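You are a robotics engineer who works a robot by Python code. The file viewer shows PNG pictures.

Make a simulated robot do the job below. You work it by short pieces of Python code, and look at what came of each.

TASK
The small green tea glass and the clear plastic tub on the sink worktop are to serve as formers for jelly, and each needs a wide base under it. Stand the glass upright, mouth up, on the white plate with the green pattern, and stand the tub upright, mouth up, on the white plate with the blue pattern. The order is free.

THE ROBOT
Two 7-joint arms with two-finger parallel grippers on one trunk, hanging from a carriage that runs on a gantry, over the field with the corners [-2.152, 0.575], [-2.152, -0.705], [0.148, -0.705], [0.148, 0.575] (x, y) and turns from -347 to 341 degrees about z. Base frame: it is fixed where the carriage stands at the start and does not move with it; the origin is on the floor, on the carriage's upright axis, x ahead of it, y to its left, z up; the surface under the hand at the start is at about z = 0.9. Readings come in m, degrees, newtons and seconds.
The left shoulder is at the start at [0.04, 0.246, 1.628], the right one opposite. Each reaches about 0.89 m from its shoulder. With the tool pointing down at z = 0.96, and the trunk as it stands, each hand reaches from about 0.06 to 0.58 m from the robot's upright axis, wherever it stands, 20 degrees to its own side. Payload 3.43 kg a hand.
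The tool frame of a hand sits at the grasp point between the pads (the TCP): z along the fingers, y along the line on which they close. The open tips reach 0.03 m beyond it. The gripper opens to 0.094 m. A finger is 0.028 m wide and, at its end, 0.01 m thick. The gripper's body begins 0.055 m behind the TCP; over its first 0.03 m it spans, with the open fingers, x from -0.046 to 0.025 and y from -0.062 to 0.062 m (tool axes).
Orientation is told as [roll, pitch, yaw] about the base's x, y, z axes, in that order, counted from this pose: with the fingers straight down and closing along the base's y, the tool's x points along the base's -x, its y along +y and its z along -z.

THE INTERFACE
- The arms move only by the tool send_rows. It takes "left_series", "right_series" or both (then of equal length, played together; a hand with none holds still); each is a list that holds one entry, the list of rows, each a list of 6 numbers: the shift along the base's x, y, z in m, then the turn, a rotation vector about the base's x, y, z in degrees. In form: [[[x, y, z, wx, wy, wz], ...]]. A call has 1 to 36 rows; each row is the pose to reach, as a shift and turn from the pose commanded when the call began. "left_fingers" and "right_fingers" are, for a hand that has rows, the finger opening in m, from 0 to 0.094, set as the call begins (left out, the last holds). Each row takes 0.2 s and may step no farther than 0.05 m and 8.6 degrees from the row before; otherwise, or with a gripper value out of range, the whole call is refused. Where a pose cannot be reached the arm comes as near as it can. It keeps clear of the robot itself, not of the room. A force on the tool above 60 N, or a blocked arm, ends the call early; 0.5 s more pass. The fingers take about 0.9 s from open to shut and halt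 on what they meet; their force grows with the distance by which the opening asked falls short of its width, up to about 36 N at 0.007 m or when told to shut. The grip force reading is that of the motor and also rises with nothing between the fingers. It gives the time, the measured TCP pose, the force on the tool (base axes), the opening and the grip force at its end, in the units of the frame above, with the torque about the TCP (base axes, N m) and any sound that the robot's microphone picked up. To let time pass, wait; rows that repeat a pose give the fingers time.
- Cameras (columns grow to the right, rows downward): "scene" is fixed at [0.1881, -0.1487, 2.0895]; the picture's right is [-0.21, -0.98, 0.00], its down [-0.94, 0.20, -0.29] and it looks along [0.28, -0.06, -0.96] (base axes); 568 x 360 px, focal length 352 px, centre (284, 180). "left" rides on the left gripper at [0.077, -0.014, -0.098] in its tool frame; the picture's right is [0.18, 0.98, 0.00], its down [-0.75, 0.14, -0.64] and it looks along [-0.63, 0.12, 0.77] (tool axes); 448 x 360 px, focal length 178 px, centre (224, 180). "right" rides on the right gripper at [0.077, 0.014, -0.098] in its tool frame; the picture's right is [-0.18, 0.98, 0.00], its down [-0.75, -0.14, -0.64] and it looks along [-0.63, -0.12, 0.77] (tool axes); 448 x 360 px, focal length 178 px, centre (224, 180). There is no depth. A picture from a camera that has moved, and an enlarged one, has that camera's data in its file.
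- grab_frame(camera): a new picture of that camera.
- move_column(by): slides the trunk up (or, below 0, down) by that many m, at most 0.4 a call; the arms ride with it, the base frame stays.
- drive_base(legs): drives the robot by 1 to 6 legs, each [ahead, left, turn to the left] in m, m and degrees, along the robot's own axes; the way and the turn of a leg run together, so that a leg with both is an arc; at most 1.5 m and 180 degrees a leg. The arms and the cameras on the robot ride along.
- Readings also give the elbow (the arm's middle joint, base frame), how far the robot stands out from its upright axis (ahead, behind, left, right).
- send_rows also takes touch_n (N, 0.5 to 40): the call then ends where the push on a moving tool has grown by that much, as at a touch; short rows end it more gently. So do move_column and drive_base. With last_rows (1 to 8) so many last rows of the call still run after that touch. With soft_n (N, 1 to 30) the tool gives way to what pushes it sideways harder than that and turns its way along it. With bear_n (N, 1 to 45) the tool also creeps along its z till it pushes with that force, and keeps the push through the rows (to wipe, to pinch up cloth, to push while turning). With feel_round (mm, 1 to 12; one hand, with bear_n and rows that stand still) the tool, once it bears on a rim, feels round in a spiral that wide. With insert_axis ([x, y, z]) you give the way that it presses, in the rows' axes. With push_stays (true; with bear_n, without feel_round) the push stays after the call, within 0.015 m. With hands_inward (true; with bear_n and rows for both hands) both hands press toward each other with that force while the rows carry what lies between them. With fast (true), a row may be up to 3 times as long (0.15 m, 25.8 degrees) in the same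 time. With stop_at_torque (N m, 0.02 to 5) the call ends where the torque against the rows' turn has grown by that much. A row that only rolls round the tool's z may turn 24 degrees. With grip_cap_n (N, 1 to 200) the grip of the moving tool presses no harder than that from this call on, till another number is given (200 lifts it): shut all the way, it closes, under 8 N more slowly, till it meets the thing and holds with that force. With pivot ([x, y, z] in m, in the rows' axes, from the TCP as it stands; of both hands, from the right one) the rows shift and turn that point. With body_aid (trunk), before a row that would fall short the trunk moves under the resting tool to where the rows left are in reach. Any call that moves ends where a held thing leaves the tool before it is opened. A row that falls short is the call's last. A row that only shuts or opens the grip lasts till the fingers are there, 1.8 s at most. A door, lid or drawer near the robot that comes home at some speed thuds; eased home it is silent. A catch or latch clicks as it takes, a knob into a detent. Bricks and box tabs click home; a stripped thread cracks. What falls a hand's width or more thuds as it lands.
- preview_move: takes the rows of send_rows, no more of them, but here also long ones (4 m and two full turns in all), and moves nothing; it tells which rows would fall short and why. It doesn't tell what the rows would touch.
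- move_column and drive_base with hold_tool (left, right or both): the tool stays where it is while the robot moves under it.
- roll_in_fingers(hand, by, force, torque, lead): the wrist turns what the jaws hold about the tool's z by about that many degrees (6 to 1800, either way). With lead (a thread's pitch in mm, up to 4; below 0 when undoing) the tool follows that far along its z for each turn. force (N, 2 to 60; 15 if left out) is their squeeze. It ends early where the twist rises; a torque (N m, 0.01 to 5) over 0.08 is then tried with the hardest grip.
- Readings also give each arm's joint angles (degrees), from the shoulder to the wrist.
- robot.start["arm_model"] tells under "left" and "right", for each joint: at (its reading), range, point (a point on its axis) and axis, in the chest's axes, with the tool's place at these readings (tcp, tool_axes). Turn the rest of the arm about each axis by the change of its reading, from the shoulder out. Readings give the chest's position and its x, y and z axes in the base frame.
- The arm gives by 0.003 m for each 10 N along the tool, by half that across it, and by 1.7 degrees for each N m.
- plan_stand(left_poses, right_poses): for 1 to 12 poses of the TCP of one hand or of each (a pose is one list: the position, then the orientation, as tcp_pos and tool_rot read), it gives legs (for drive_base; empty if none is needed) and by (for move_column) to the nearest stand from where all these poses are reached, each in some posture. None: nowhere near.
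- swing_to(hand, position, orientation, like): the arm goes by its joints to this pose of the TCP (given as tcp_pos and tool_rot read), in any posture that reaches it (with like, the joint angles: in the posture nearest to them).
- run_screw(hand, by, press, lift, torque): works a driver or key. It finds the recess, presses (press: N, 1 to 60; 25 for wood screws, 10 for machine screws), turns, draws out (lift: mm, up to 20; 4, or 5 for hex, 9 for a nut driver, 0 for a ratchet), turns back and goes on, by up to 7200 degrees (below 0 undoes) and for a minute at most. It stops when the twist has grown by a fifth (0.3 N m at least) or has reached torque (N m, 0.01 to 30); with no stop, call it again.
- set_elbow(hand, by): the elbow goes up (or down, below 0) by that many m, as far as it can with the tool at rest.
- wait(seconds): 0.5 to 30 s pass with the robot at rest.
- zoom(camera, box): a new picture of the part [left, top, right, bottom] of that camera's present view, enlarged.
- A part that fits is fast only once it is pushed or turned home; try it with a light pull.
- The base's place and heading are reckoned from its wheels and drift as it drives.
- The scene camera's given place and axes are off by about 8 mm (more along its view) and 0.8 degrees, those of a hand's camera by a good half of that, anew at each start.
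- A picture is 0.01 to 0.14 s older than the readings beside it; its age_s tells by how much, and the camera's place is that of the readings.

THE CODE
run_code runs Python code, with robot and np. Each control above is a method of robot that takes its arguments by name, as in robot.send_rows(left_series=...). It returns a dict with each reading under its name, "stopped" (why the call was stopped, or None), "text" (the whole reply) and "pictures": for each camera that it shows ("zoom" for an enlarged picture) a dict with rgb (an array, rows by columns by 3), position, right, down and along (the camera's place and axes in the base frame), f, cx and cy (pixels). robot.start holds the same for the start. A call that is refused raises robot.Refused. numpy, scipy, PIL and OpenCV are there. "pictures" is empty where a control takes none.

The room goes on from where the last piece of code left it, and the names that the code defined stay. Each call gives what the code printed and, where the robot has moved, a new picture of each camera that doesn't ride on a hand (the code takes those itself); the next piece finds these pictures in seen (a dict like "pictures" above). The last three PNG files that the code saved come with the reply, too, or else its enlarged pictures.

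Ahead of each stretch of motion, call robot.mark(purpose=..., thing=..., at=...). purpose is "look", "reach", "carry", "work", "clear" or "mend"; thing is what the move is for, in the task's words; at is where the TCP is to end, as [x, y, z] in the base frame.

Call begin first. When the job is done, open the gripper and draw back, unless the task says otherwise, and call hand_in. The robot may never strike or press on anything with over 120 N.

Request:
begin()

```text
The code runs in /workdir/runs/start0.
clock: 0.0
left_tcp_pos: [0.5452, 0.2289, 1.1852]
left_tool_rot: [0.1, 0.0, 0.0]
left_contact_force: [0.1, -0.2, -0.5]
left_ft_torque: [0.0, -0.01, 0.03]
left_gripper_width: 0.0939
left_grip_force: 0.0
left_joint angles: [20.8, -3.3, 5.0, 82.5, -20.4, -103.9, 16.4]
left_elbow: [0.1895, 0.2271, 1.3226]
right_tcp_pos: [0.6286, -0.1712, 1.2173]
right_tool_rot: [0.1, 0.0, 0.1]
right_contact_force: [0.2, 1.6, -0.1]
right_ft_torque: [0.03, -0.01, -0.01]
right_gripper_width: 0.0941
right_grip_force: 0.1
right_joint angles: [37.3, -4.3, -5.9, 62.1, 0.9, -99.6, 6.5]
right_elbow: [0.2741, -0.2169, 1.3796]
trunk travel left (down, up): [-0.781, 0.0]
robot x, y, heading: [-0.001, 0.0016, 0.0]
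stands out: [0.674, 0.094, 0.307, 0.308]
chest position: [-0.0001, -0.0006, 1.6279]
chest axes: [[1.0, 0.0, 0.0], [0.0, 1.0, 0.0], [0.0, 0.0, 1.0]]
at 0 s; pictures: scene
```

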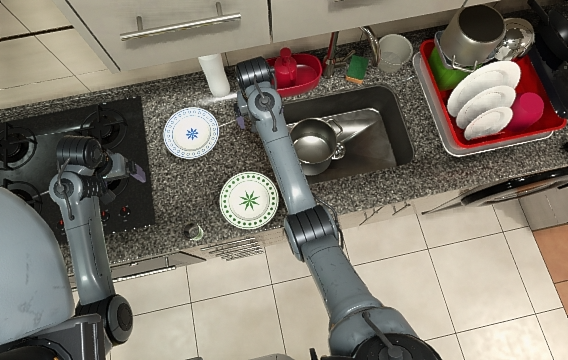

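```python
from PIL import Image
print(robot.start.keys())
p=robot.start['pictures']['scene']
print({k:v for k,v in p.items() if k!='rgb'})
def sv(p,name,s=1):
    im=Image.fromarray(p['rgb'])
    if s!=1: im=im.resize((int(im.width*s),int(im.height*s)),Image.LANCZOS)
    im.save(name)
sv(p,'scene.png',2.5)
l=robot.grab_frame(camera='left'); r=robot.grab_frame(camera='right')
sv(l['pictures']['left'],'l.png',2); sv(r['pictures']['right'],'r.png',2)
print(robot.start['arm_model'])
```

```text
dict_keys(['stopped', 'text', 'clock', 'left_tcp_pos', 'left_tool_rot', 'left_contact_force', 'left_ft_torque', 'left_gripper_width', 'left_grip_force', 'left_joint angles', 'left_elbow', 'right_tcp_pos', 'right_tool_rot', 'right_contact_force', 'right_ft_torque', 'right_gripper_width', 'right_grip_force', 'right_joint angles', 'right_elbow', 'trunk travel left (down, up)', 'robot x, y, heading', 'stands out', 'chest position', 'chest axes', 'pictures', 'arm_model'])
{'position': array([ 0.1881, -0.1487,  2.0895]), 'right': array([-0.2107, -0.9775,  0.    ]), 'down': array([-0.9367,  0.2019, -0.2859]), 'along': array([ 0.2795, -0.0602, -0.9583]), 'f': 352.5, 'cx': 284.0, 'cy': 180.0, 'age_s': 0.123}
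{'left': {'at': [20.84, -3.27, 4.96, 82.51, -20.41, -103.9, 16.38], 'range': [[-66.0, 170.0], [-23.0, 147.0], [-147.0, 147.0], [2.0, 144.0], [-84.0, 84.0], [-115.0, 115.0], [-172.0, 172.0]], 'point': [[0.04, 0.1732, 0.0], [0.04, 0.2462, 0.0], [0.0761, 0.2404, -0.0948], [0.1895, 0.2296, -0.3052], [0.4716, 0.2496, -0.2718], [0.5444, 0.2282, -0.253], [0.5444, 0.2282, -0.308]], 'axis': [[0.0, -1.0, 0.0], [0.9346, 0.0, 0.3557], [-0.3551, 0.057, 0.9331], [0.0606, -0.9946, 0.0838], [-0.2305, 0.0677, 0.9707], [-0.282, -0.9594, 0.0], [0.0, 0.0, 1.0]], 'slides': [False, False, False, False, False, False, False], 'tcp': [0.5444, 0.2282, -0.443], 'tool_axes': [[-1.0, -0.0001, 0.0], [-0.0001, 1.0, 0.0], [0.0, 0.0, -1.0]]}, 'right': {'at': [37.32, -4.35, -5.92, 62.07, 0.87, -99.61, 6.48], 'range': [[-66.0, 170.0], [-23.0, 147.0], [-147.0, 147.0], [2.0, 144.0], [-84.0, 84.0], [-115.0, 115.0], [-172.0, 172.0]], 'point': [[0.04, -0.1732, 0.0], [0.04, -0.2462, 0.0], [0.1014, -0.2385, -0.0806], [0.2694, -0.2173, -0.2496], [0.5514, -0.1809, -0.2332], [0.6279, -0.1722, -0.2201], [0.6279, -0.1722, -0.2751]], 'axis': [[0.0, -1.0, 0.0], [-0.7952, 0.0, -0.6063], [0.6046, 0.0758, -0.7929], [0.1277, -0.9918, 0.0025], [0.1658, 0.0189, -0.986], [0.1128, -0.9936, 0.0], [0.0, 0.0, -1.0]], 'slides': [False, False, False, False, False, False, False], 'tcp': [0.6279, -0.1722, -0.4101], 'tool_axes': [[-1.0, 0.0, 0.0], [0.0, 1.0, 0.0], [0.0, 0.0, -1.0]]}}
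at 0 s; pictures: scene.png, l.png, r.png
```

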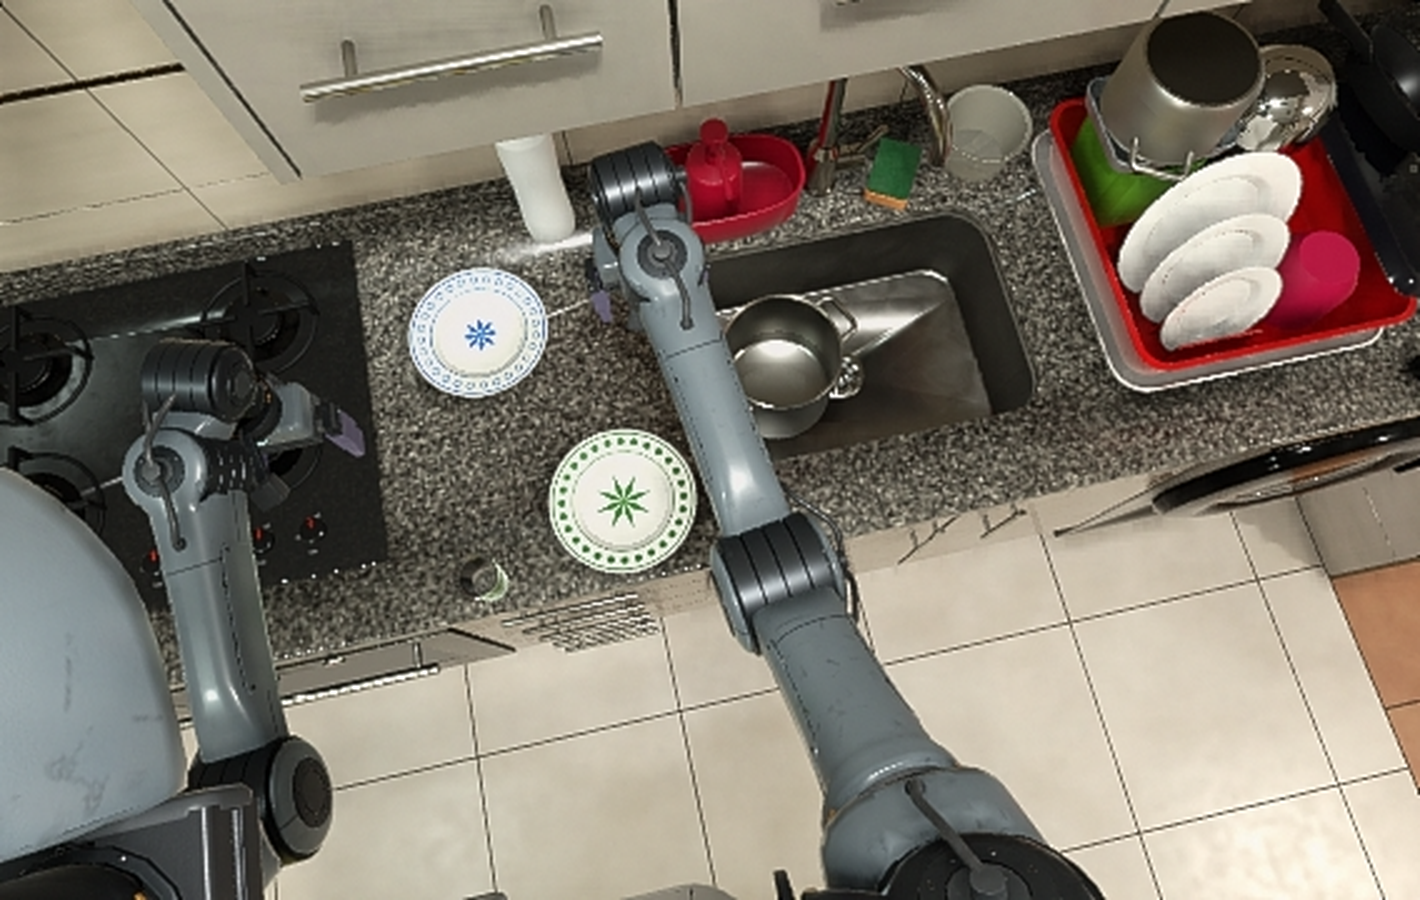

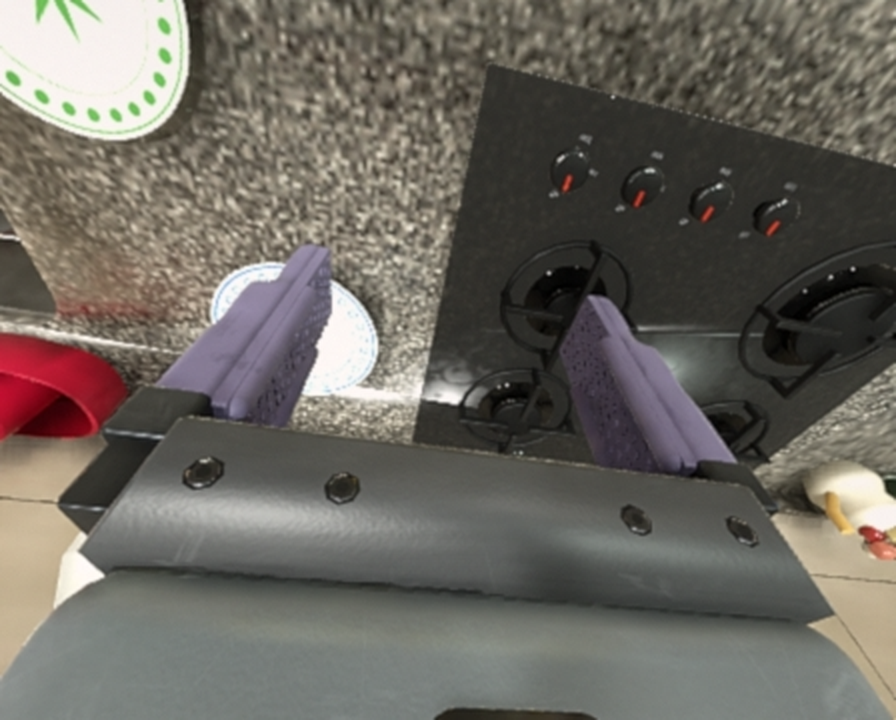

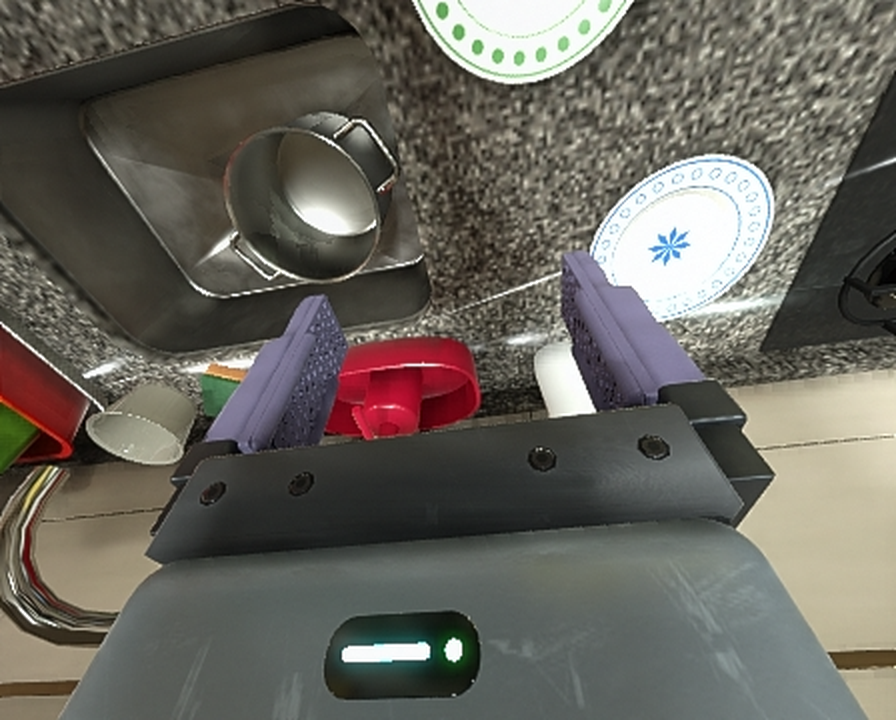

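```python
L0=l['pictures']['left']; R0=r['pictures']['right']; S0=p
def zm(cam,box,name=None,s=1):
    z=robot.zoom(camera=cam,box=box)['pictures']['zoom']
    if name: sv(z,name,s)
    return z
zg=zm('scene',[170,212,220,252],'zg.png',2)
zt=zm('scene',[340,10,440,90],'zt.png',2)
zrt=zm('right',[0,150,140,340],'zrt.png',2)
for z in (zg,zt,zrt): print(z['rgb'].shape,{k:v for k,v in z.items() if k!='rgb'})
```

```text
(360, 568, 3) {'position': array([ 0.1881, -0.1487,  2.0895]), 'right': array([-0.2107, -0.9775,  0.    ]), 'down': array([-0.9367,  0.2019, -0.2859]), 'along': array([ 0.2795, -0.0602, -0.9583]), 'f': 3172.1, 'cx': 1085.0, 'cy': -288.0, 'age_s': 0.123}
(360, 568, 3) {'position': array([ 0.1881, -0.1487,  2.0895]), 'right': array([-0.2107, -0.9775,  0.    ]), 'down': array([-0.9367,  0.2019, -0.2859]), 'along': array([ 0.2795, -0.0602, -0.9583]), 'f': 1586.0, 'cx': -193.0, 'cy': 765.0, 'age_s': 0.123}
(360, 448, 3) {'position': array([ 0.5514, -0.1566,  1.3154]), 'right': array([ 0.1839,  0.9829, -0.0012]), 'down': array([ 0.7534, -0.1402,  0.6425]), 'along': array([ 0.6313, -0.1191, -0.7663]), 'f': 336.5, 'cx': 424.4, 'cy': 56.8, 'age_s': 0.107}
at 0 s; pictures: zg.png, zt.png, zrt.png
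```

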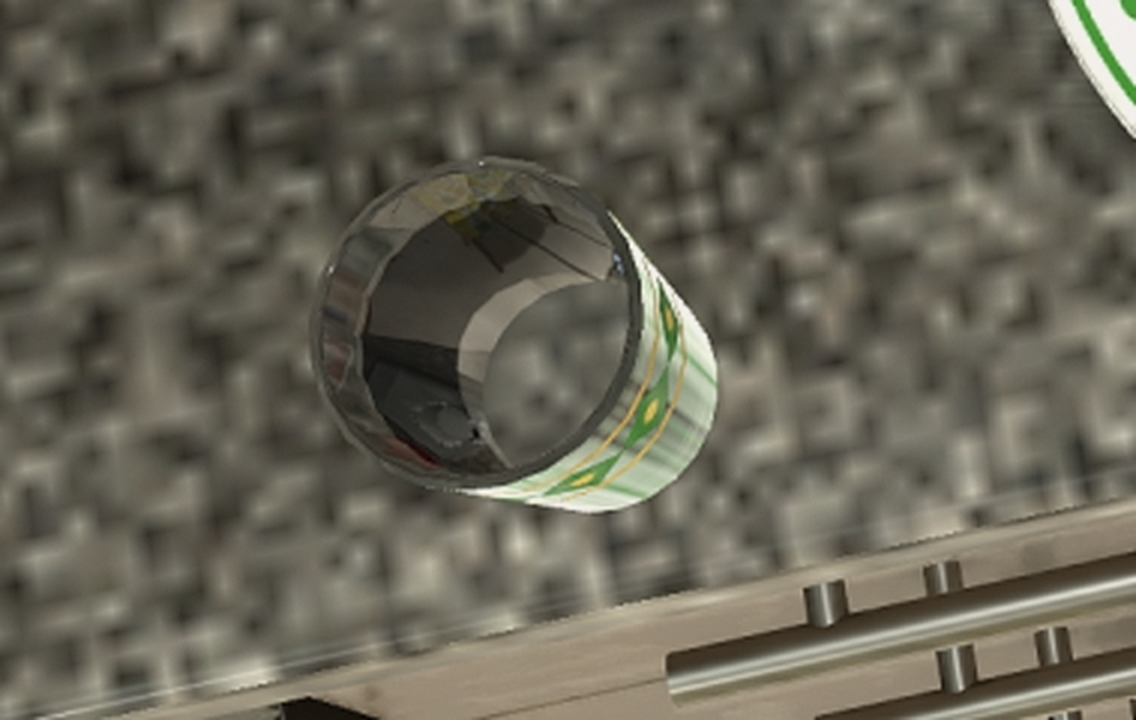

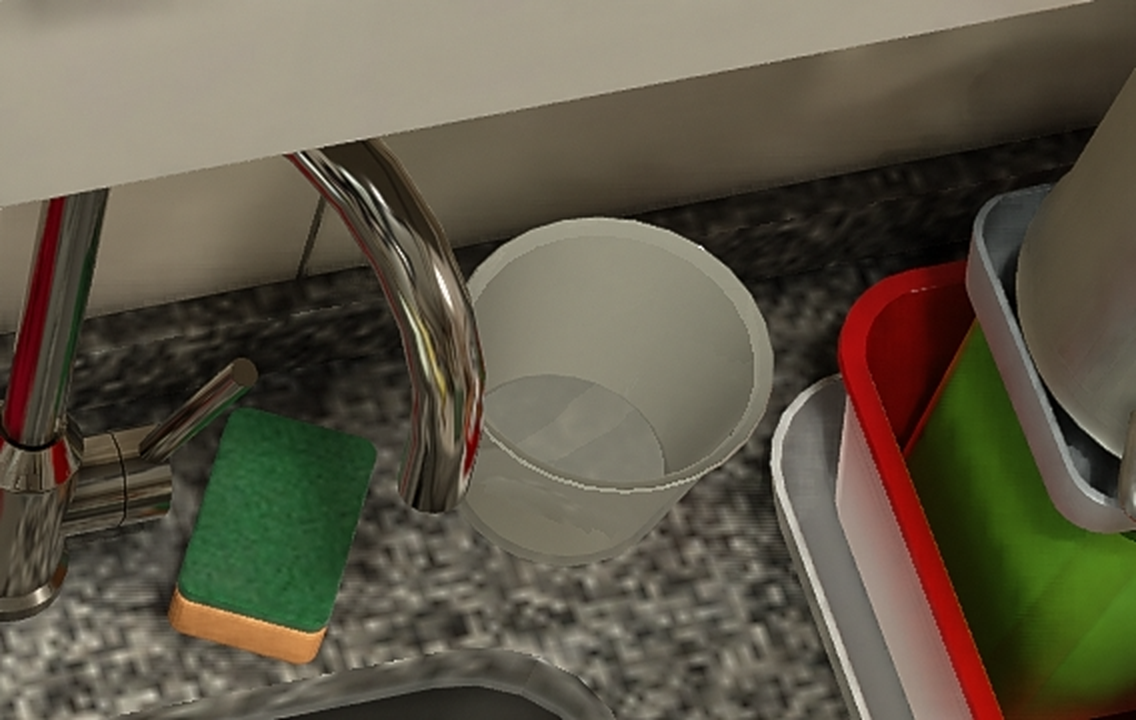

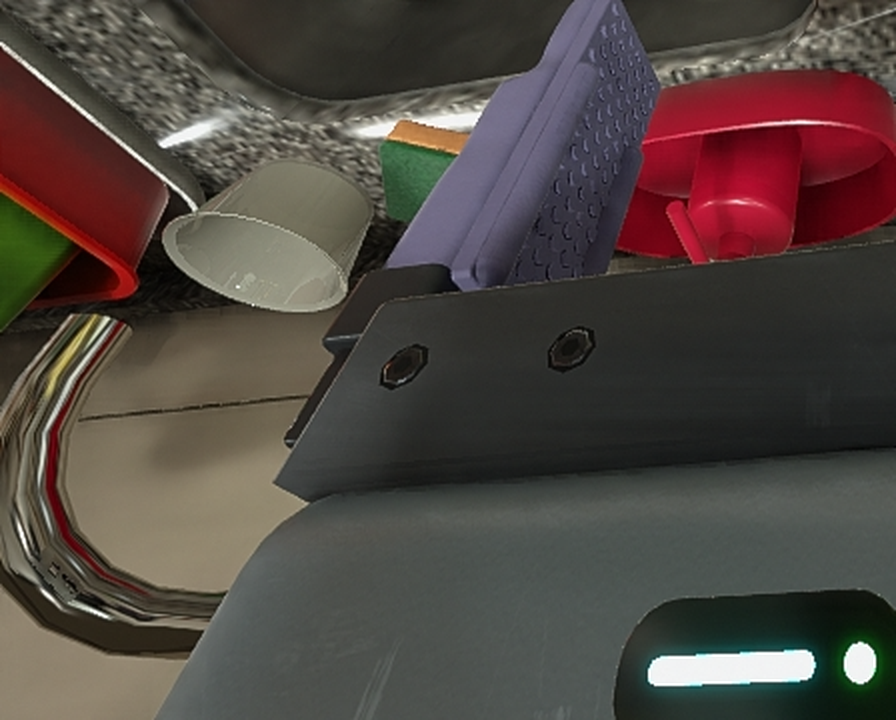

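```python
np.set_printoptions(precision=4,suppress=True)
def ray(p,u,v):
    d=np.array(p['along'])+np.array(p['right'])*(u-p['cx'])/p['f']+np.array(p['down'])*(v-p['cy'])/p['f']
    return np.array(p['position']),d/np.linalg.norm(d)
def onz(p,u,v,z):
    o,d=ray(p,u,v); return o+d*(z-o[2])/d[2]
def proj(p,X):
    X=np.atleast_2d(X)-np.array(p['position'])
    w=X@np.array(p['along'])
    return np.c_[p['cx']+p['f']*(X@np.array(p['right']))/w,p['cy']+p['f']*(X@np.array(p['down']))/w]
def tri(*obs):
    A=np.zeros((3,3));b=np.zeros(3);rs=[]
    for p,u,v in obs:
        o,d=ray(p,u,v);M=np.eye(3)-np.outer(d,d);A+=M;b+=M@o;rs.append((o,M))
    X=np.linalg.solve(A,b)
    return X,[round(float(np.linalg.norm(M@(X-o))),4) for o,M in rs]
print('blue',tri((S0,480/2.5,335/2.5),(R0,669/2,246/2)))
print('green',tri((S0,623/2.5,501/2.5),(L0,55/2,-5/2)))
print('hob corner',tri((S0,387/2.5,560/2.5),(L0,489/2,64/2)))
print('hob corner back',tri((S0,351/2.5,240/2.5),(R0,761/2,350/2)))
print('knob',tri((S0,311/2.5,528/2.5),(L0,570/2,172/2)))
print('spout',tri((zt,433/2,500/2),(zrt,100/2,320/2)))
print('tub rim c',tri((zt,615/2,354/2),(zrt,255/2,262/2)))
print('sponge corner',tri((zt,312/2,662/2),(zrt,398/2,122/2)))
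for z in (0.9,): print('glass base',onz(zg,590/2,390/2,z),'tub base',onz(zt,560/2,470/2,z))
for z in (0.96,0.97,0.98,0.99): print(z,onz(zg,476/2,322/2,z))
zb=zm('scene',[155,100,235,165],'zb.png',2)
zgp=zm('scene',[205,165,295,235],'zgp.png',2)
zrb=zm('right',[285,65,405,170],'zrb.png',2)
```

```text
blue (array([0.7655, 0.0665, 0.9133]), [0.0053, 0.0053])
green (array([ 0.488 , -0.0893,  0.8927]), [0.0022, 0.0022])
hob corner (array([0.4692, 0.2435, 0.9022]), [0.0081, 0.0081])
hob corner back (array([0.9678, 0.2406, 0.8998]), [0.0064, 0.0064])
knob (array([0.5213, 0.3197, 0.9586]), [0.0083, 0.0083])
spout (array([ 0.7706, -0.5681,  1.1304]), [0.0036, 0.0036])
tub rim c (array([ 0.9207, -0.7358,  0.9622]), [0.0074, 0.0074])
sponge corner (array([ 0.8522, -0.6014,  0.8845]), [0.0054, 0.0054])
glass base [0.4129 0.1054 0.9   ] tub base [ 0.9184 -0.7266  0.9   ]
0.96 [0.4179 0.1107 0.96  ]
0.97 [0.4158 0.1084 0.97  ]
0.98 [0.4138 0.1061 0.98  ]
0.99 [0.4118 0.1038 0.99  ]
at 0 s; pictures: zb.png, zgp.png, zrb.png
```

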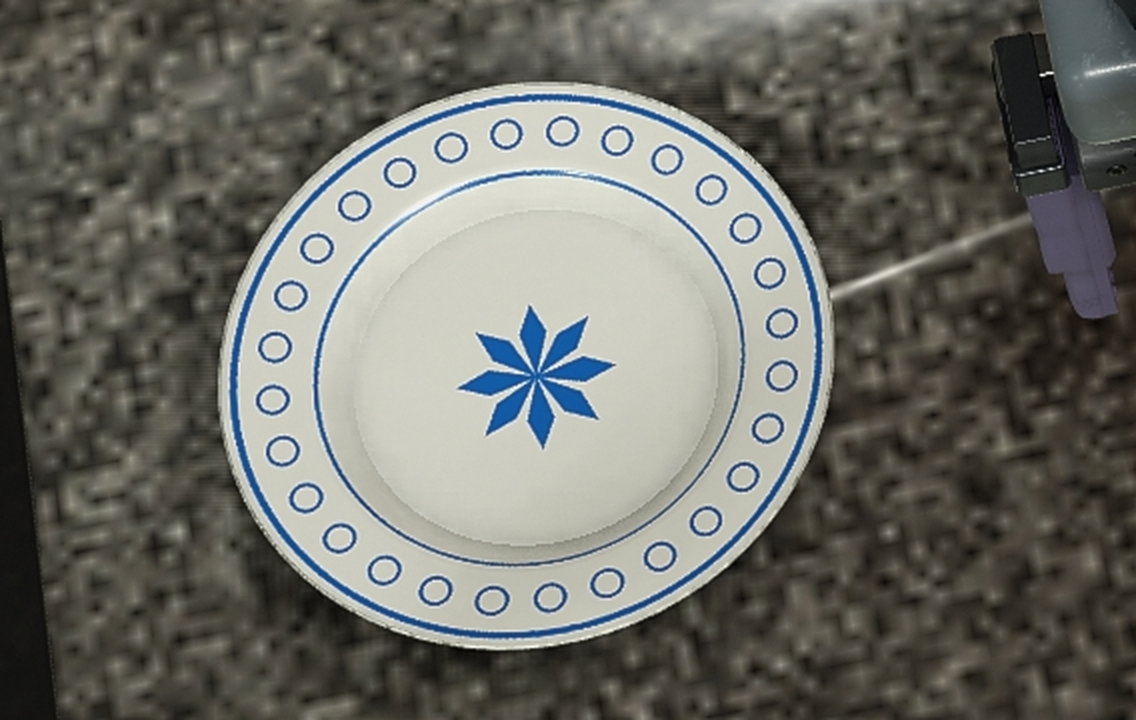

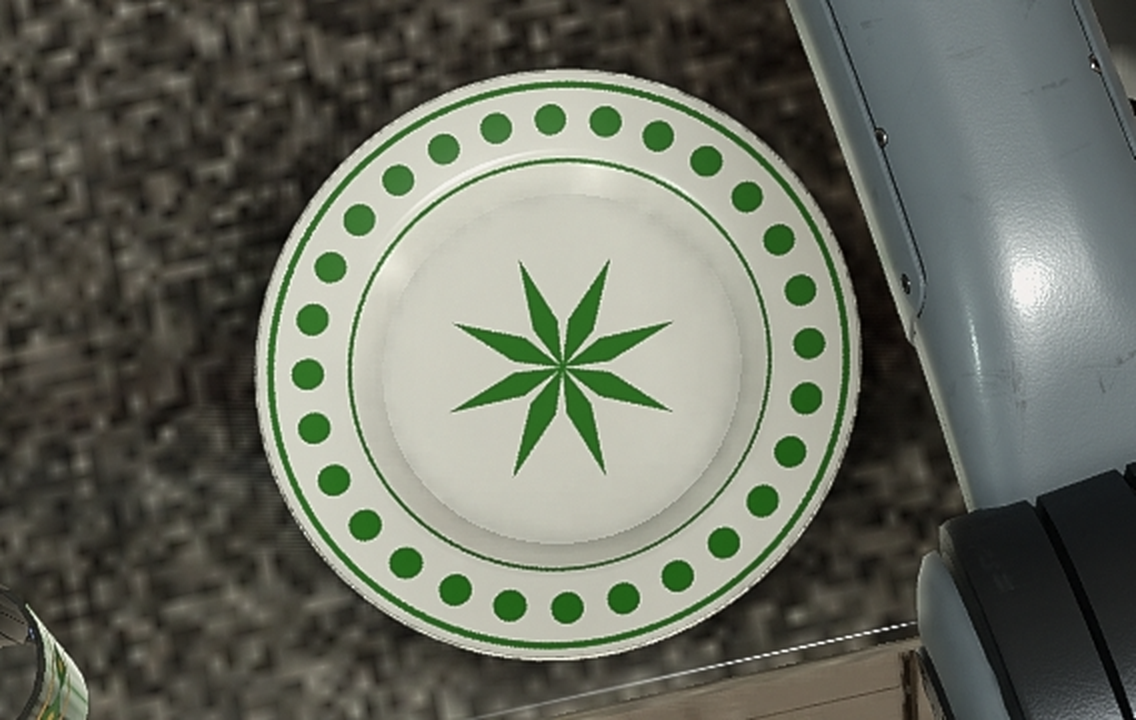

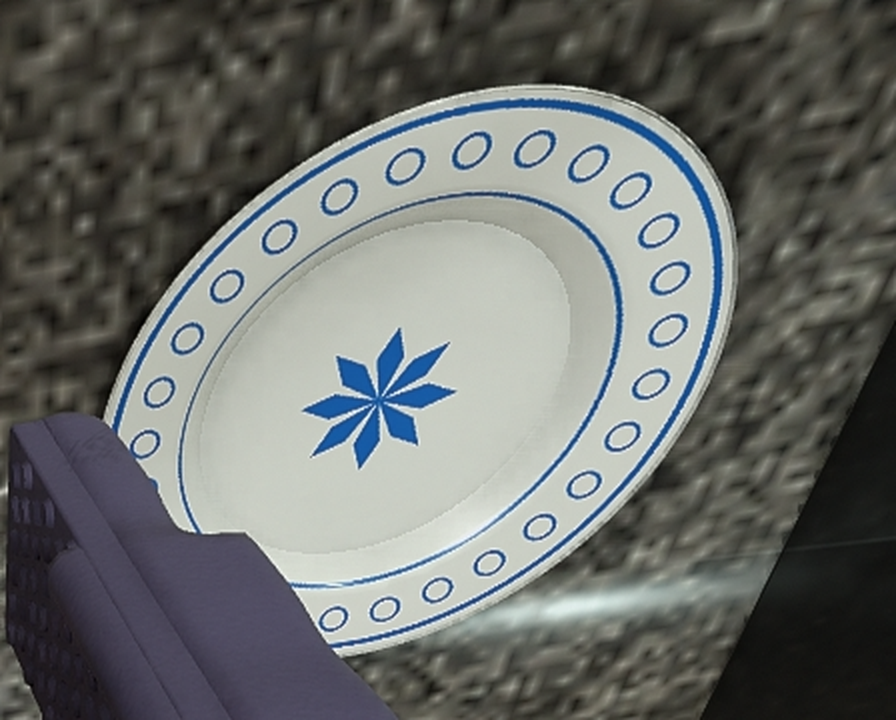

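```python
zrg=zm('right',[195,0,325,100],'zrg.png',2)
zlg=zm('left',[0,0,110,90],'zlg.png',2)
zlb=zm('left',[95,115,225,225],'zlb.png',2)
for (u,v) in [(298,178),(680,107),(1240,2),(160,0),(303,95),(600,42)]:
    o,d=ray(S0,u/2.5,v/2.5)
    print((u,v),[ (o+d*(x-o[0])/d[0]).round(3) for x in (0.64,0.68,0.72)])
for (u,v) in [(0,272),(490,178),(900,105),(1120,65),(280,655),(700,568),(1400,425)]:
    print((u,v),onz(S0,u/2.5,v/2.5,0.9),onz(S0,u/2.5,v/2.5,0.95))
```

```text
(298, 178) [array([0.64 , 0.078, 1.5  ]), array([0.68 , 0.098, 1.448]), array([0.72 , 0.118, 1.396])]
(680, 107) [array([ 0.64 , -0.222,  1.502]), array([ 0.68 , -0.228,  1.45 ]), array([ 0.72 , -0.235,  1.398])]
(1240, 2) [array([ 0.64 , -0.688,  1.505]), array([ 0.68 , -0.736,  1.454]), array([ 0.72 , -0.784,  1.402])]
(160, 0) [array([0.64 , 0.078, 1.677]), array([0.68 , 0.098, 1.64 ]), array([0.72 , 0.119, 1.604])]
(303, 95) [array([0.64 , 0.037, 1.584]), array([0.68 , 0.053, 1.54 ]), array([0.72 , 0.07 , 1.495])]
(600, 42) [array([ 0.64 , -0.168,  1.585]), array([ 0.68, -0.17,  1.54]), array([ 0.72 , -0.171,  1.495])]
(0, 272) [1.0314 0.7582 0.9   ] [0.996 0.72  0.95 ]
(490, 178) [1.0374 0.0174 0.9   ] [1.0017 0.0104 0.95  ]
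(900, 105) [ 1.0324 -0.6406  0.9   ] [ 0.997  -0.6199  0.95  ]
(1120, 65) [ 1.0312 -1.0096  0.9   ] [ 0.9958 -0.9734  0.95  ]
(280, 655) [0.3789 0.3896 0.9   ] [0.3709 0.3669 0.95  ]
(700, 568) [ 0.3749 -0.175   0.9   ] [ 0.367  -0.1739  0.95  ]
(1400, 425) [ 0.3647 -1.1894  0.9   ] [ 0.3573 -1.1456  0.95  ]
at 0 s; pictures: zrg.png, zlg.png, zlb.png
```

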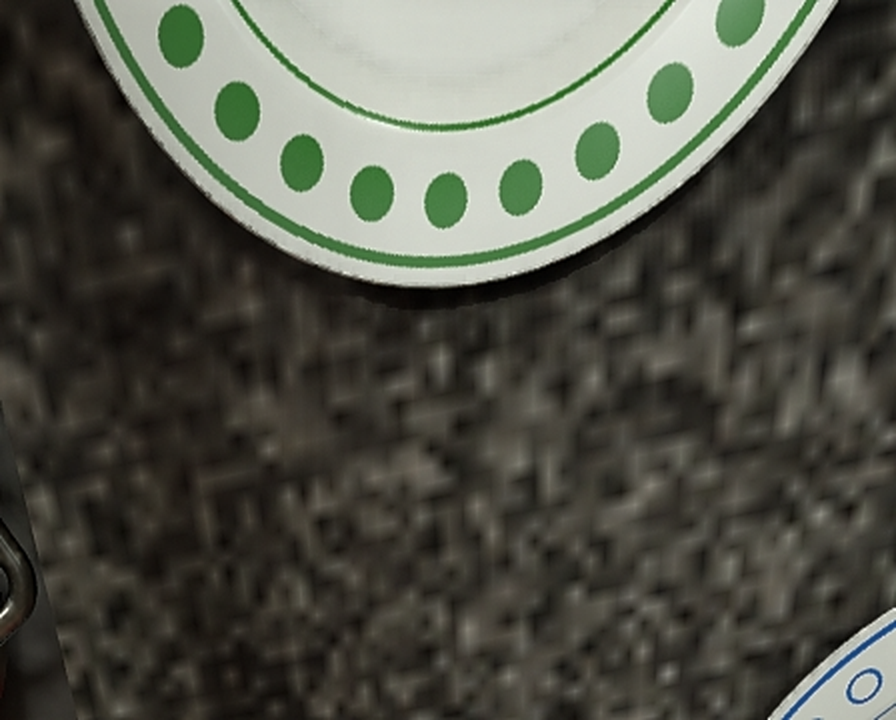

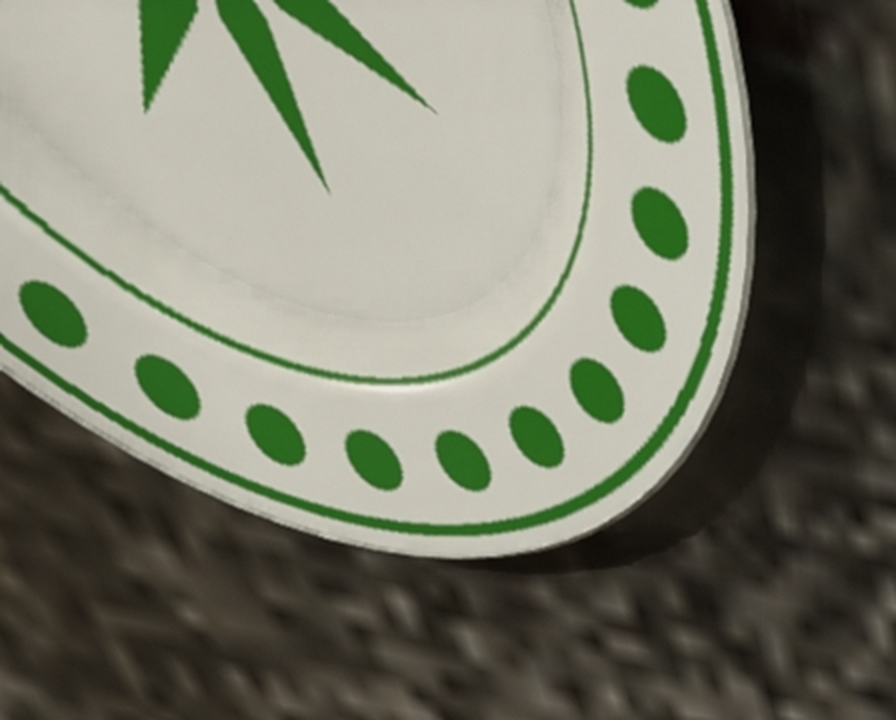

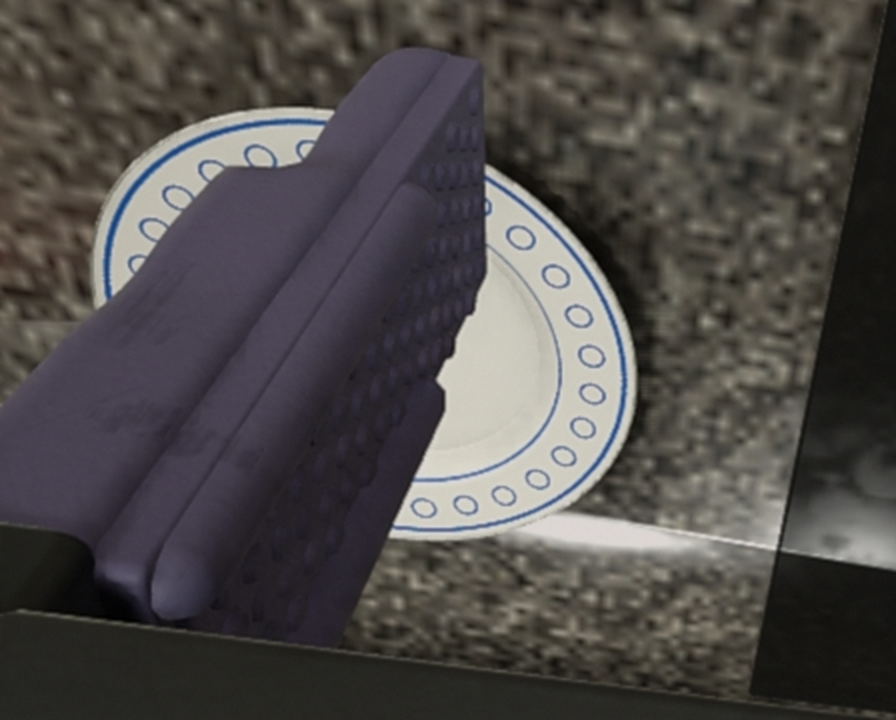

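```python
from scipy.optimize import least_squares
from scipy.spatial.transform import Rotation as Rot
def corr(p,e):
    # e: 3 shift + 3 rotvec(deg), in camera axes
    B=np.c_[p['right'],p['down'],p['along']]
    B2=B@Rot.from_rotvec(np.radians(e[3:])).as_matrix()
    q=dict(p); q['position']=np.array(p['position'])+B@e[:3]; q['right'],q['down'],q['along']=B2.T
    return q
H=lambda a:np.array(a,float)/2
gS=H([(550,119),(605,121),(658,136),(706,161),(747,197),(779,240),(800,290),(809,343),(806,398),(790,452),(762,500),(724,543),(677,576),(624,598),(567,608),(510,605),(455,590),(406,563),(365,525),(334,480),(314,428),(307,374),(312,320),(330,267),(359,220),(398,180),(444,149),(496,128)])
gR=H([(181,36),(237,111),(302,162),(372,193),(446,200),(521,187),(597,151),(670,93)])
gL=H([(53,314),(168,387),(276,434),(374,460),(463,461),(537,436),(597,390),(638,318),(660,223),(656,104)])
bS=H([(506,134),(563,131),(617,140),(667,159),(711,189),(745,228),(769,273),(782,324),(782,376),(768,428),(742,477),(706,521),(660,556),(608,583),(550,597),(492,600),(435,591),(384,570),(340,538),(306,497),(283,451),(273,399),(275,347),(291,296),(317,248),(354,206),(400,172),(451,147)])
bR=H([(160,392),(187,338),(227,286),(278,237),(339,196),(405,166),(472,150),(535,148),(589,163),(630,190),(658,230),(670,278),(668,330),(651,384),(623,437),(584,485),(540,528),(489,563),(438,590),(385,609),(333,619)])
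bL=H([(521,237),(556,276),(579,316),(592,356),(593,394),(583,427),(564,456),(538,479),(504,496),(465,505),(424,508),(260,157),(176,197)])
tubS=H([(600,217),(680,232),(740,280),(772,360),(755,430),(700,476),(625,491),(550,478),(490,438),(480,265),(530,230)])
tubR=H([(163,235),(175,217),(205,211),(260,222),(310,245),(340,272),(347,295),(330,309),(300,312),(250,303),(200,280),(172,255)])
glS=H([(485,156),(560,176),(615,225),(641,305),(620,400),(560,465),(470,490),(390,468),(330,405),(310,335),(330,260),(400,185)])
pts=[[('S',S0,387/2.5,560/2.5),('L',L0,489/2,64/2)],
     [('S',S0,351/2.5,240/2.5),('R',R0,761/2,350/2),('L',zlb,751/2,691/2)],
     [('S',zb,537/2,377/2),('R',zrb,379/2,400/2)],
     [('S',zgp,609/2,260/2),('L',zlg,146/2,113/2)],
     [('S',zgp,519/2,260/2),('L',zlg,330/2,193/2)],
     [('S',zgp,454/2,323/2),('L',zlg,438/2,114/2)]]
for q in pts: print(tri(*[o[1:] for o in q]))
def ring(p,uv,c,n=None):
    P=np.array([onz(p,u,v,c[2]) for u,v in uv])
    a=np.arctan2(P[:,1]-c[1],P[:,0]-c[0])
    if n is not None:
        st=2*np.pi/28; a=c[4]+st*n
    Q=np.c_[c[0]+c[3]*np.cos(a),c[1]+c[3]*np.sin(a)]
    return (P[:,:2]-Q).ravel()/0.0005 if n is not None else (np.hypot(P[:,0]-c[0],P[:,1]-c[1])-c[3])/0.0005
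def unpack(x): return dict(S=x[0:6],L=x[6:12],R=x[12:18]),x[18:23],x[23:28],x[28:32],x[32:].reshape(-1,3)
sets=[('S',zgp,gS,0),('R',zrg,gR,0),('L',zlg,gL,0),('S',zb,bS,1),('R',zrb,bR,1),('L',zlb,bL,1)]
def res(x,idx=None):
    E,g,b,t,P=unpack(x); out=[]
    for i,(k,p,uv,w) in enumerate(sets): out.append(ring(corr(p,E[k]),uv,(g,b)[w],None if idx is None else idx[i]))
    out.append(ring(corr(zt,E['S']),tubS,t)/2); out.append(ring(corr(zrt,E['R']),tubR,t)/3)
    for X,q in zip(P,pts):
        for k,p,u,v in q: out.append((proj(corr(p,E[k]),X)[0]-[u,v])/0.8)
    out.append(E['S']/[.005,.005,.009,.5,.5,.5]); out.append(E['L']/[.003,.003,.005,.3,.3,.3]); out.append(E['R']/[.003,.003,.005,.3,.3,.3])
    out.append([(g[2]-b[2])/0.002,(P[0,2]-P[1,2])/0.002])
    return np.concatenate(out)
x0=np.r_[np.zeros(18),.488,-.089,.915,.083,0,.766,.066,.915,.083,0,.92,-.73,.97,.06,np.ravel([tri(*[o[1:] for o in q])[0] for q in pts])]
s=least_squares(res,x0,x_scale='jac'); E,g,b,t,P=unpack(s.x); print(s.cost,E,g,b,t,P,sep='\n')
x1=s.x.copy(); idx=[]; st=2*np.pi/28
for k,p_,uv,w in sets:
    c=(g,b)[w]; Pp=np.array([onz(corr(p_,E[k]),u,v,c[2]) for u,v in uv]); a=np.arctan2(Pp[:,1]-c[1],Pp[:,0]-c[0])
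    ph=np.angle(np.exp(28j*a).mean())/28
    if k=='S': x1[22+5*w]=ph
    print(k,w,np.degrees(ph)); idx.append(np.round((a-x1[22+5*w])/st))
s=least_squares(res,x1,x_scale='jac',args=(idx,)); E,g,b,t,P=unpack(s.x); print(s.cost,E,g,b,t,P,sep='\n')
sd=np.sqrt(np.diag(np.linalg.inv(s.jac.T@s.jac))); print(sd[:32])
```

```text
(array([0.4692, 0.2435, 0.9022]), [0.0081, 0.0081])
(array([0.9726, 0.2452, 0.8971]), [0.0068, 0.0075, 0.0057])
(array([0.7636, 0.065 , 0.9179]), [0.0047, 0.0047])
(array([ 0.5152, -0.1118,  0.8965]), [0.0062, 0.0062])
(array([ 0.5218, -0.0819,  0.8958]), [0.0062, 0.0062])
(array([ 0.5048, -0.056 ,  0.8949]), [0.0064, 0.0064])
20.606102983313832
{'S': array([-0.0012,  0.0045, -0.0026, -0.2667, -0.2337,  0.2047]), 'L': array([-0.0021, -0.0005,  0.006 ,  0.2923, -0.2326, -0.3132]), 'R': array([ 0.001 ,  0.0013, -0.0047, -0.2726,  0.0199, -0.0733])}
[      0.4777      -0.0823       0.9158       0.0834 -204038.4151]
[    0.768      0.0754     0.9157     0.0833 90567.6653]
[ 0.9062 -0.7157  0.9793  0.0657]
[[ 0.4662  0.245   0.9043]
 [ 0.9634  0.2448  0.9041]
 [ 0.7675  0.0754  0.9045]
 [ 0.5109 -0.1048  0.9039]
 [ 0.5172 -0.075   0.904 ]
 [ 0.5006 -0.0496  0.9033]]
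S 0 4.093250091691048
R 0 4.042609222368241
L 0 4.123901029351518
S 1 -3.1094244890845095
R 1 -3.173532896650889
L 1 -3.1806258605868427
25.371393616293386
{'S': array([-0.0019,  0.0052, -0.0021, -0.1916, -0.2142,  0.222 ]), 'L': array([-0.0022, -0.0003,  0.0059,  0.1998, -0.2805, -0.3655]), 'R': array([ 0.0009,  0.0014, -0.0045, -0.3655,  0.0894, -0.0439])}
[ 0.4785 -0.0823  0.9167  0.0834  0.0713]
[ 0.7685  0.0752  0.917   0.0833 -0.0545]
[ 0.9076 -0.7162  0.9789  0.0658]
[[ 0.4669  0.2444  0.906 ]
 [ 0.9634  0.2444  0.9058]
 [ 0.7678  0.075   0.9062]
 [ 0.5116 -0.1048  0.905 ]
 [ 0.5179 -0.075   0.9051]
 [ 0.5013 -0.0496  0.9043]]
[0.0033 0.0033 0.0066 0.1377 0.1418 0.1857 0.0026 0.0022 0.0035 0.1402
 0.1755 0.1661 0.0023 0.0022 0.0035 0.1306 0.1586 0.1638 0.0027 0.0022
 0.005  0.0007 0.0035 0.0039 0.0024 0.0051 0.0007 0.0034 0.0054 0.0066
 0.005  0.0006]
at 0 s; pictures: none, as the robot has not moved
```

```python
ES,EL,ER=E['S'].copy(),E['L'].copy(),E['R'].copy()
cg=corr(zg,ES); ct=corr(zt,ES); crt=corr(zrt,ER); cS=corr(S0,ES); cR=corr(R0,ER)
def circ(p,uv,z):
    P=np.array([onz(p,u,v,z) for u,v in uv])[:,:2]
    s=least_squares(lambda c:np.hypot(*(P-c[:2]).T)-c[2],np.r_[P.mean(0),0.03]); return s.x
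print('glass base',circ(cg,H([(705,335),(717,385),(708,430),(680,475),(640,503),(595,514)]),0.9))
for z in (.96,.97,.98,.99): print(z,circ(cg,glS,z))
print('tub base',circ(ct,H([(500,385),(550,374),(610,390),(650,425),(664,465),(620,552),(565,565),(510,553),(470,522)]),0.9))
print('tub base R',circ(crt,H([(250,172),(280,160),(320,165),(355,185),(372,210)]),0.9))
print('tub inner',circ(ct,H([(600,236),(680,252),(735,300),(755,370),(735,430),(520,255)]),0.975))
print('blue floor',circ(corr(zb,ES),H([(545,210),(718,360),(530,546),(355,390)]),0.905))
print('spout',tri((ct,433/2,495/2),(crt,100/2,320/2)))
print('tap base',onz(ct,10/2,580/2,0.9))
print('red corner',tri((ct,860/2,300/2),(crt,137/2,290/2)))
print('tray corner',tri((ct,795/2,400/2),(crt,200/2,205/2)))
for (u,v) in [(1052,120),(1150,368)]: print('red',[onz(cS,u/2.5,v/2.5,z) for z in (0.98,1.02)])
for (u,v) in [(1034,150),(1130,390)]: print('tray',[onz(cS,u/2.5,v/2.5,z) for z in (0.92,0.94)])
for (u,v) in [(1088,90),(1120,170),(1146,60)]: print('box/pot',[onz(cS,u/2.5,v/2.5,z) for z in (1.05,1.1,1.2)])
zs=zm('scene',[380,0,568,160],'zs.png',2)
zr2=zm('right',[0,130,110,260],'zr2.png',2)
zt2=zm('scene',[370,28,422,78],'zt2.png',2)
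```

```text
glass base [0.4052 0.1133 0.0224]
0.96 [0.411  0.1192 0.0295]
0.97 [0.409  0.1169 0.0293]
0.98 [0.4069 0.1145 0.029 ]
0.99 [0.4049 0.1122 0.0287]
tub base [ 0.9075 -0.7158  0.0476]
tub base R [ 0.9106 -0.7224  0.0501]
tub inner [ 0.9088 -0.7182  0.0588]
blue floor [0.7687 0.0753 0.0599]
spout (array([ 0.7612, -0.5564,  1.1397]), [0.0004, 0.0004])
tap base [ 0.9053 -0.4713  0.9   ]
red corner (array([ 0.9019, -0.8152,  0.9925]), [0.0012, 0.0012])
tray corner (array([ 0.9034, -0.8221,  0.9085]), [0.0084, 0.0084])
red [array([ 0.8907, -0.8103,  0.98  ]), array([ 0.8652, -0.7864,  1.02  ])]
red [array([ 0.4891, -0.8136,  0.98  ]), array([ 0.478 , -0.7895,  1.02  ])]
tray [array([ 0.8835, -0.802 ,  0.92  ]), array([ 0.8715, -0.7908,  0.94  ])]
tray [array([ 0.4802, -0.8106,  0.92  ]), array([ 0.4751, -0.7992,  0.94  ])]
box/pot [array([ 0.882, -0.833,  1.05 ]), array([ 0.8484, -0.8   ,  1.1   ]), array([ 0.7812, -0.7339,  1.2   ])]
box/pot [array([ 0.7505, -0.8327,  1.05  ]), array([ 0.7233, -0.7997,  1.1   ]), array([ 0.6687, -0.7336,  1.2   ])]
box/pot [array([ 0.912 , -0.9294,  1.05  ]), array([ 0.8769, -0.8917,  1.1   ]), array([ 0.8068, -0.8163,  1.2   ])]
at 0 s; pictures: zs.png, zr2.png, zt2.png
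```

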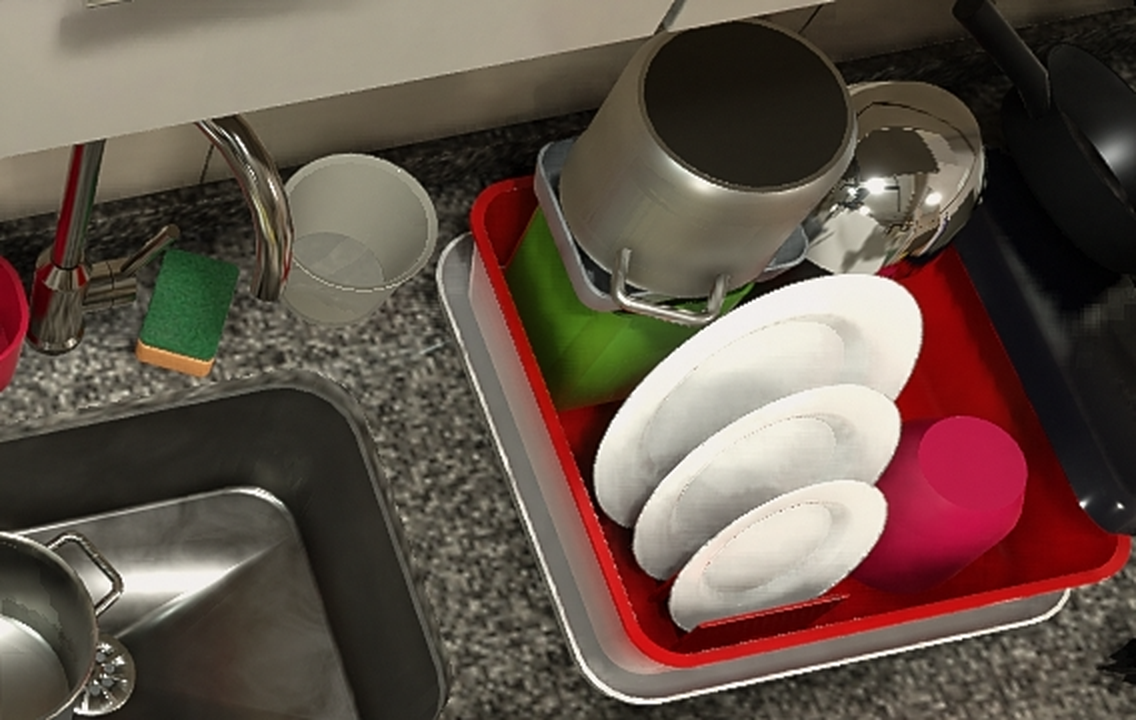

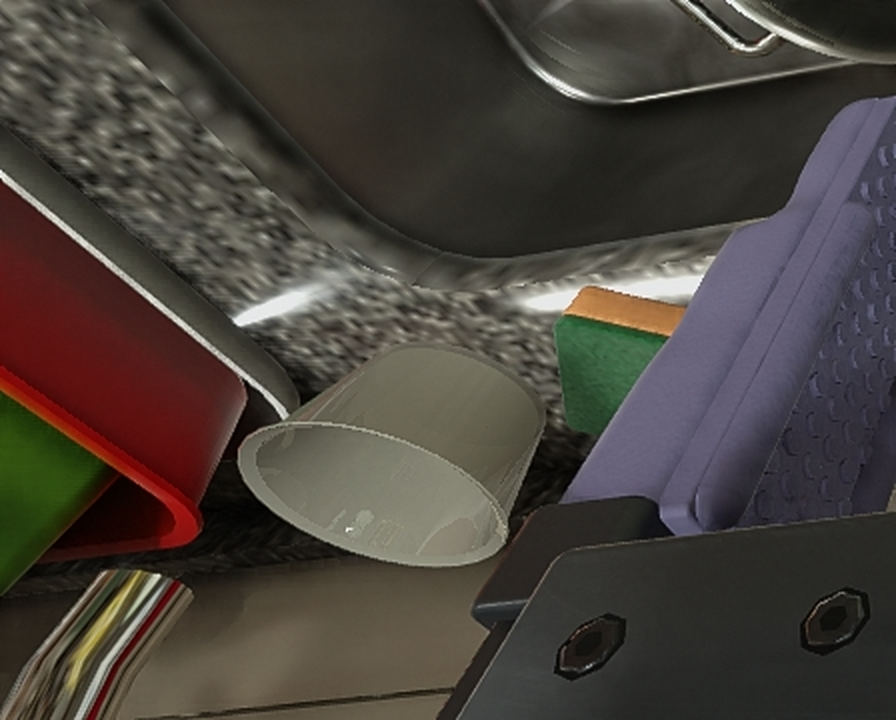

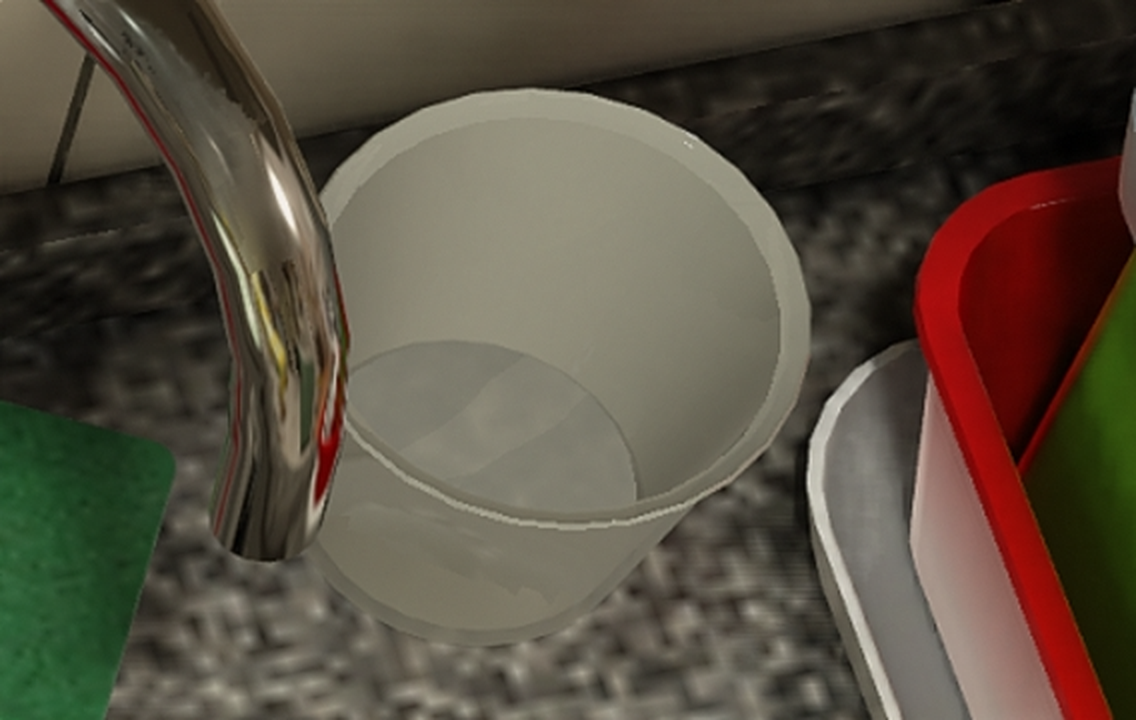

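```python
from scipy.interpolate import PchipInterpolator, CubicSpline
state=dict(robot.start)
def upd(r):
    for k,v in r.items():
        if k not in('pictures',): state[k]=v
    return r
def RR(rpy): return Rot.from_euler('xyz',rpy,degrees=True)
def mkrows(hand,wps,step=0.04,astep=7.5,nmin=3,p0=None,r0=None):
    p0=np.array(state[hand+'_tcp_pos'] if p0 is None else p0); r0=RR(state[hand+'_tool_rot'] if r0 is None else r0)
    K=[np.zeros(6)]+[np.r_[np.array(p)-p0,np.degrees((RR(o)*r0.inv()).as_rotvec())] for p,o in wps]
    K=np.array(K); d=np.diff(K,axis=0)
    c=np.maximum(np.linalg.norm(d[:,:3],axis=1)/step,np.linalg.norm(d[:,3:],axis=1)/astep)+1e-6
    s=np.r_[0,np.cumsum(c)]/c.sum(); f=PchipInterpolator(s,K)
    for n in range(nmin,37):
        k=np.arange(n)+0.5; v=np.minimum(1,np.minimum(k,n-k)/2.5); u=np.cumsum(v)/v.sum()
        rows=f(np.minimum(u,1)); dd=np.diff(np.r_[np.zeros((1,6)),rows],axis=0)
        if np.linalg.norm(dd[:,:3],axis=1).max()<=step and np.linalg.norm(dd[:,3:],axis=1).max()<=astep: break
    return [rows.round(5).tolist()]
def show(r,h='right'):
    print('stopped',r['stopped'])
    for k in ('clock',h+'_tcp_pos',h+'_tool_rot',h+'_contact_force',h+'_ft_torque',h+'_gripper_width',h+'_grip_force',h+'_joint angles',h+'_elbow','left_tcp_pos','robot x, y, heading','chest position'): print(' ',k,r.get(k))
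print(robot.plan_stand(right_poses=[[0.85,-0.716,0.962,16,0,-90],[0.65,-0.70,1.05,16,0,-90]])['text'])
# stand 1 seen from the present trunk
B=np.array([0.135,-0.45,-0.13]); hd=20
def totrunk(p,o,B=B,hd=hd): return (Rot.from_euler('z',-hd,degrees=True).apply(np.array(p)-B),[o[0],o[1],o[2]-hd])
w=[totrunk([0.65,-0.67,1.07],[16,0,-80]),totrunk([0.828,-0.716,1.04],[16,0,-90]),totrunk([0.85,-0.716,0.962],[16,0,-90])]
print(w)
print(robot.preview_move(right_series=mkrows('right',w))['text'])
zc=zm('scene',[40,125,160,225],'zc.png',2)
```

```text
legs: [[0.1476, -0.375, 0.0], [0.0, 0.0, 15.0]]
by: -0.4
[(array([ 0.4087, -0.3829,  1.2   ]), [16, 0, -100]), (array([ 0.5602, -0.487 ,  1.17  ]), [16, 0, -110]), (array([ 0.5809, -0.4945,  1.092 ]), [16, 0, -110])]
every row is in reach
at 0 s; pictures: scene, zc.png
```

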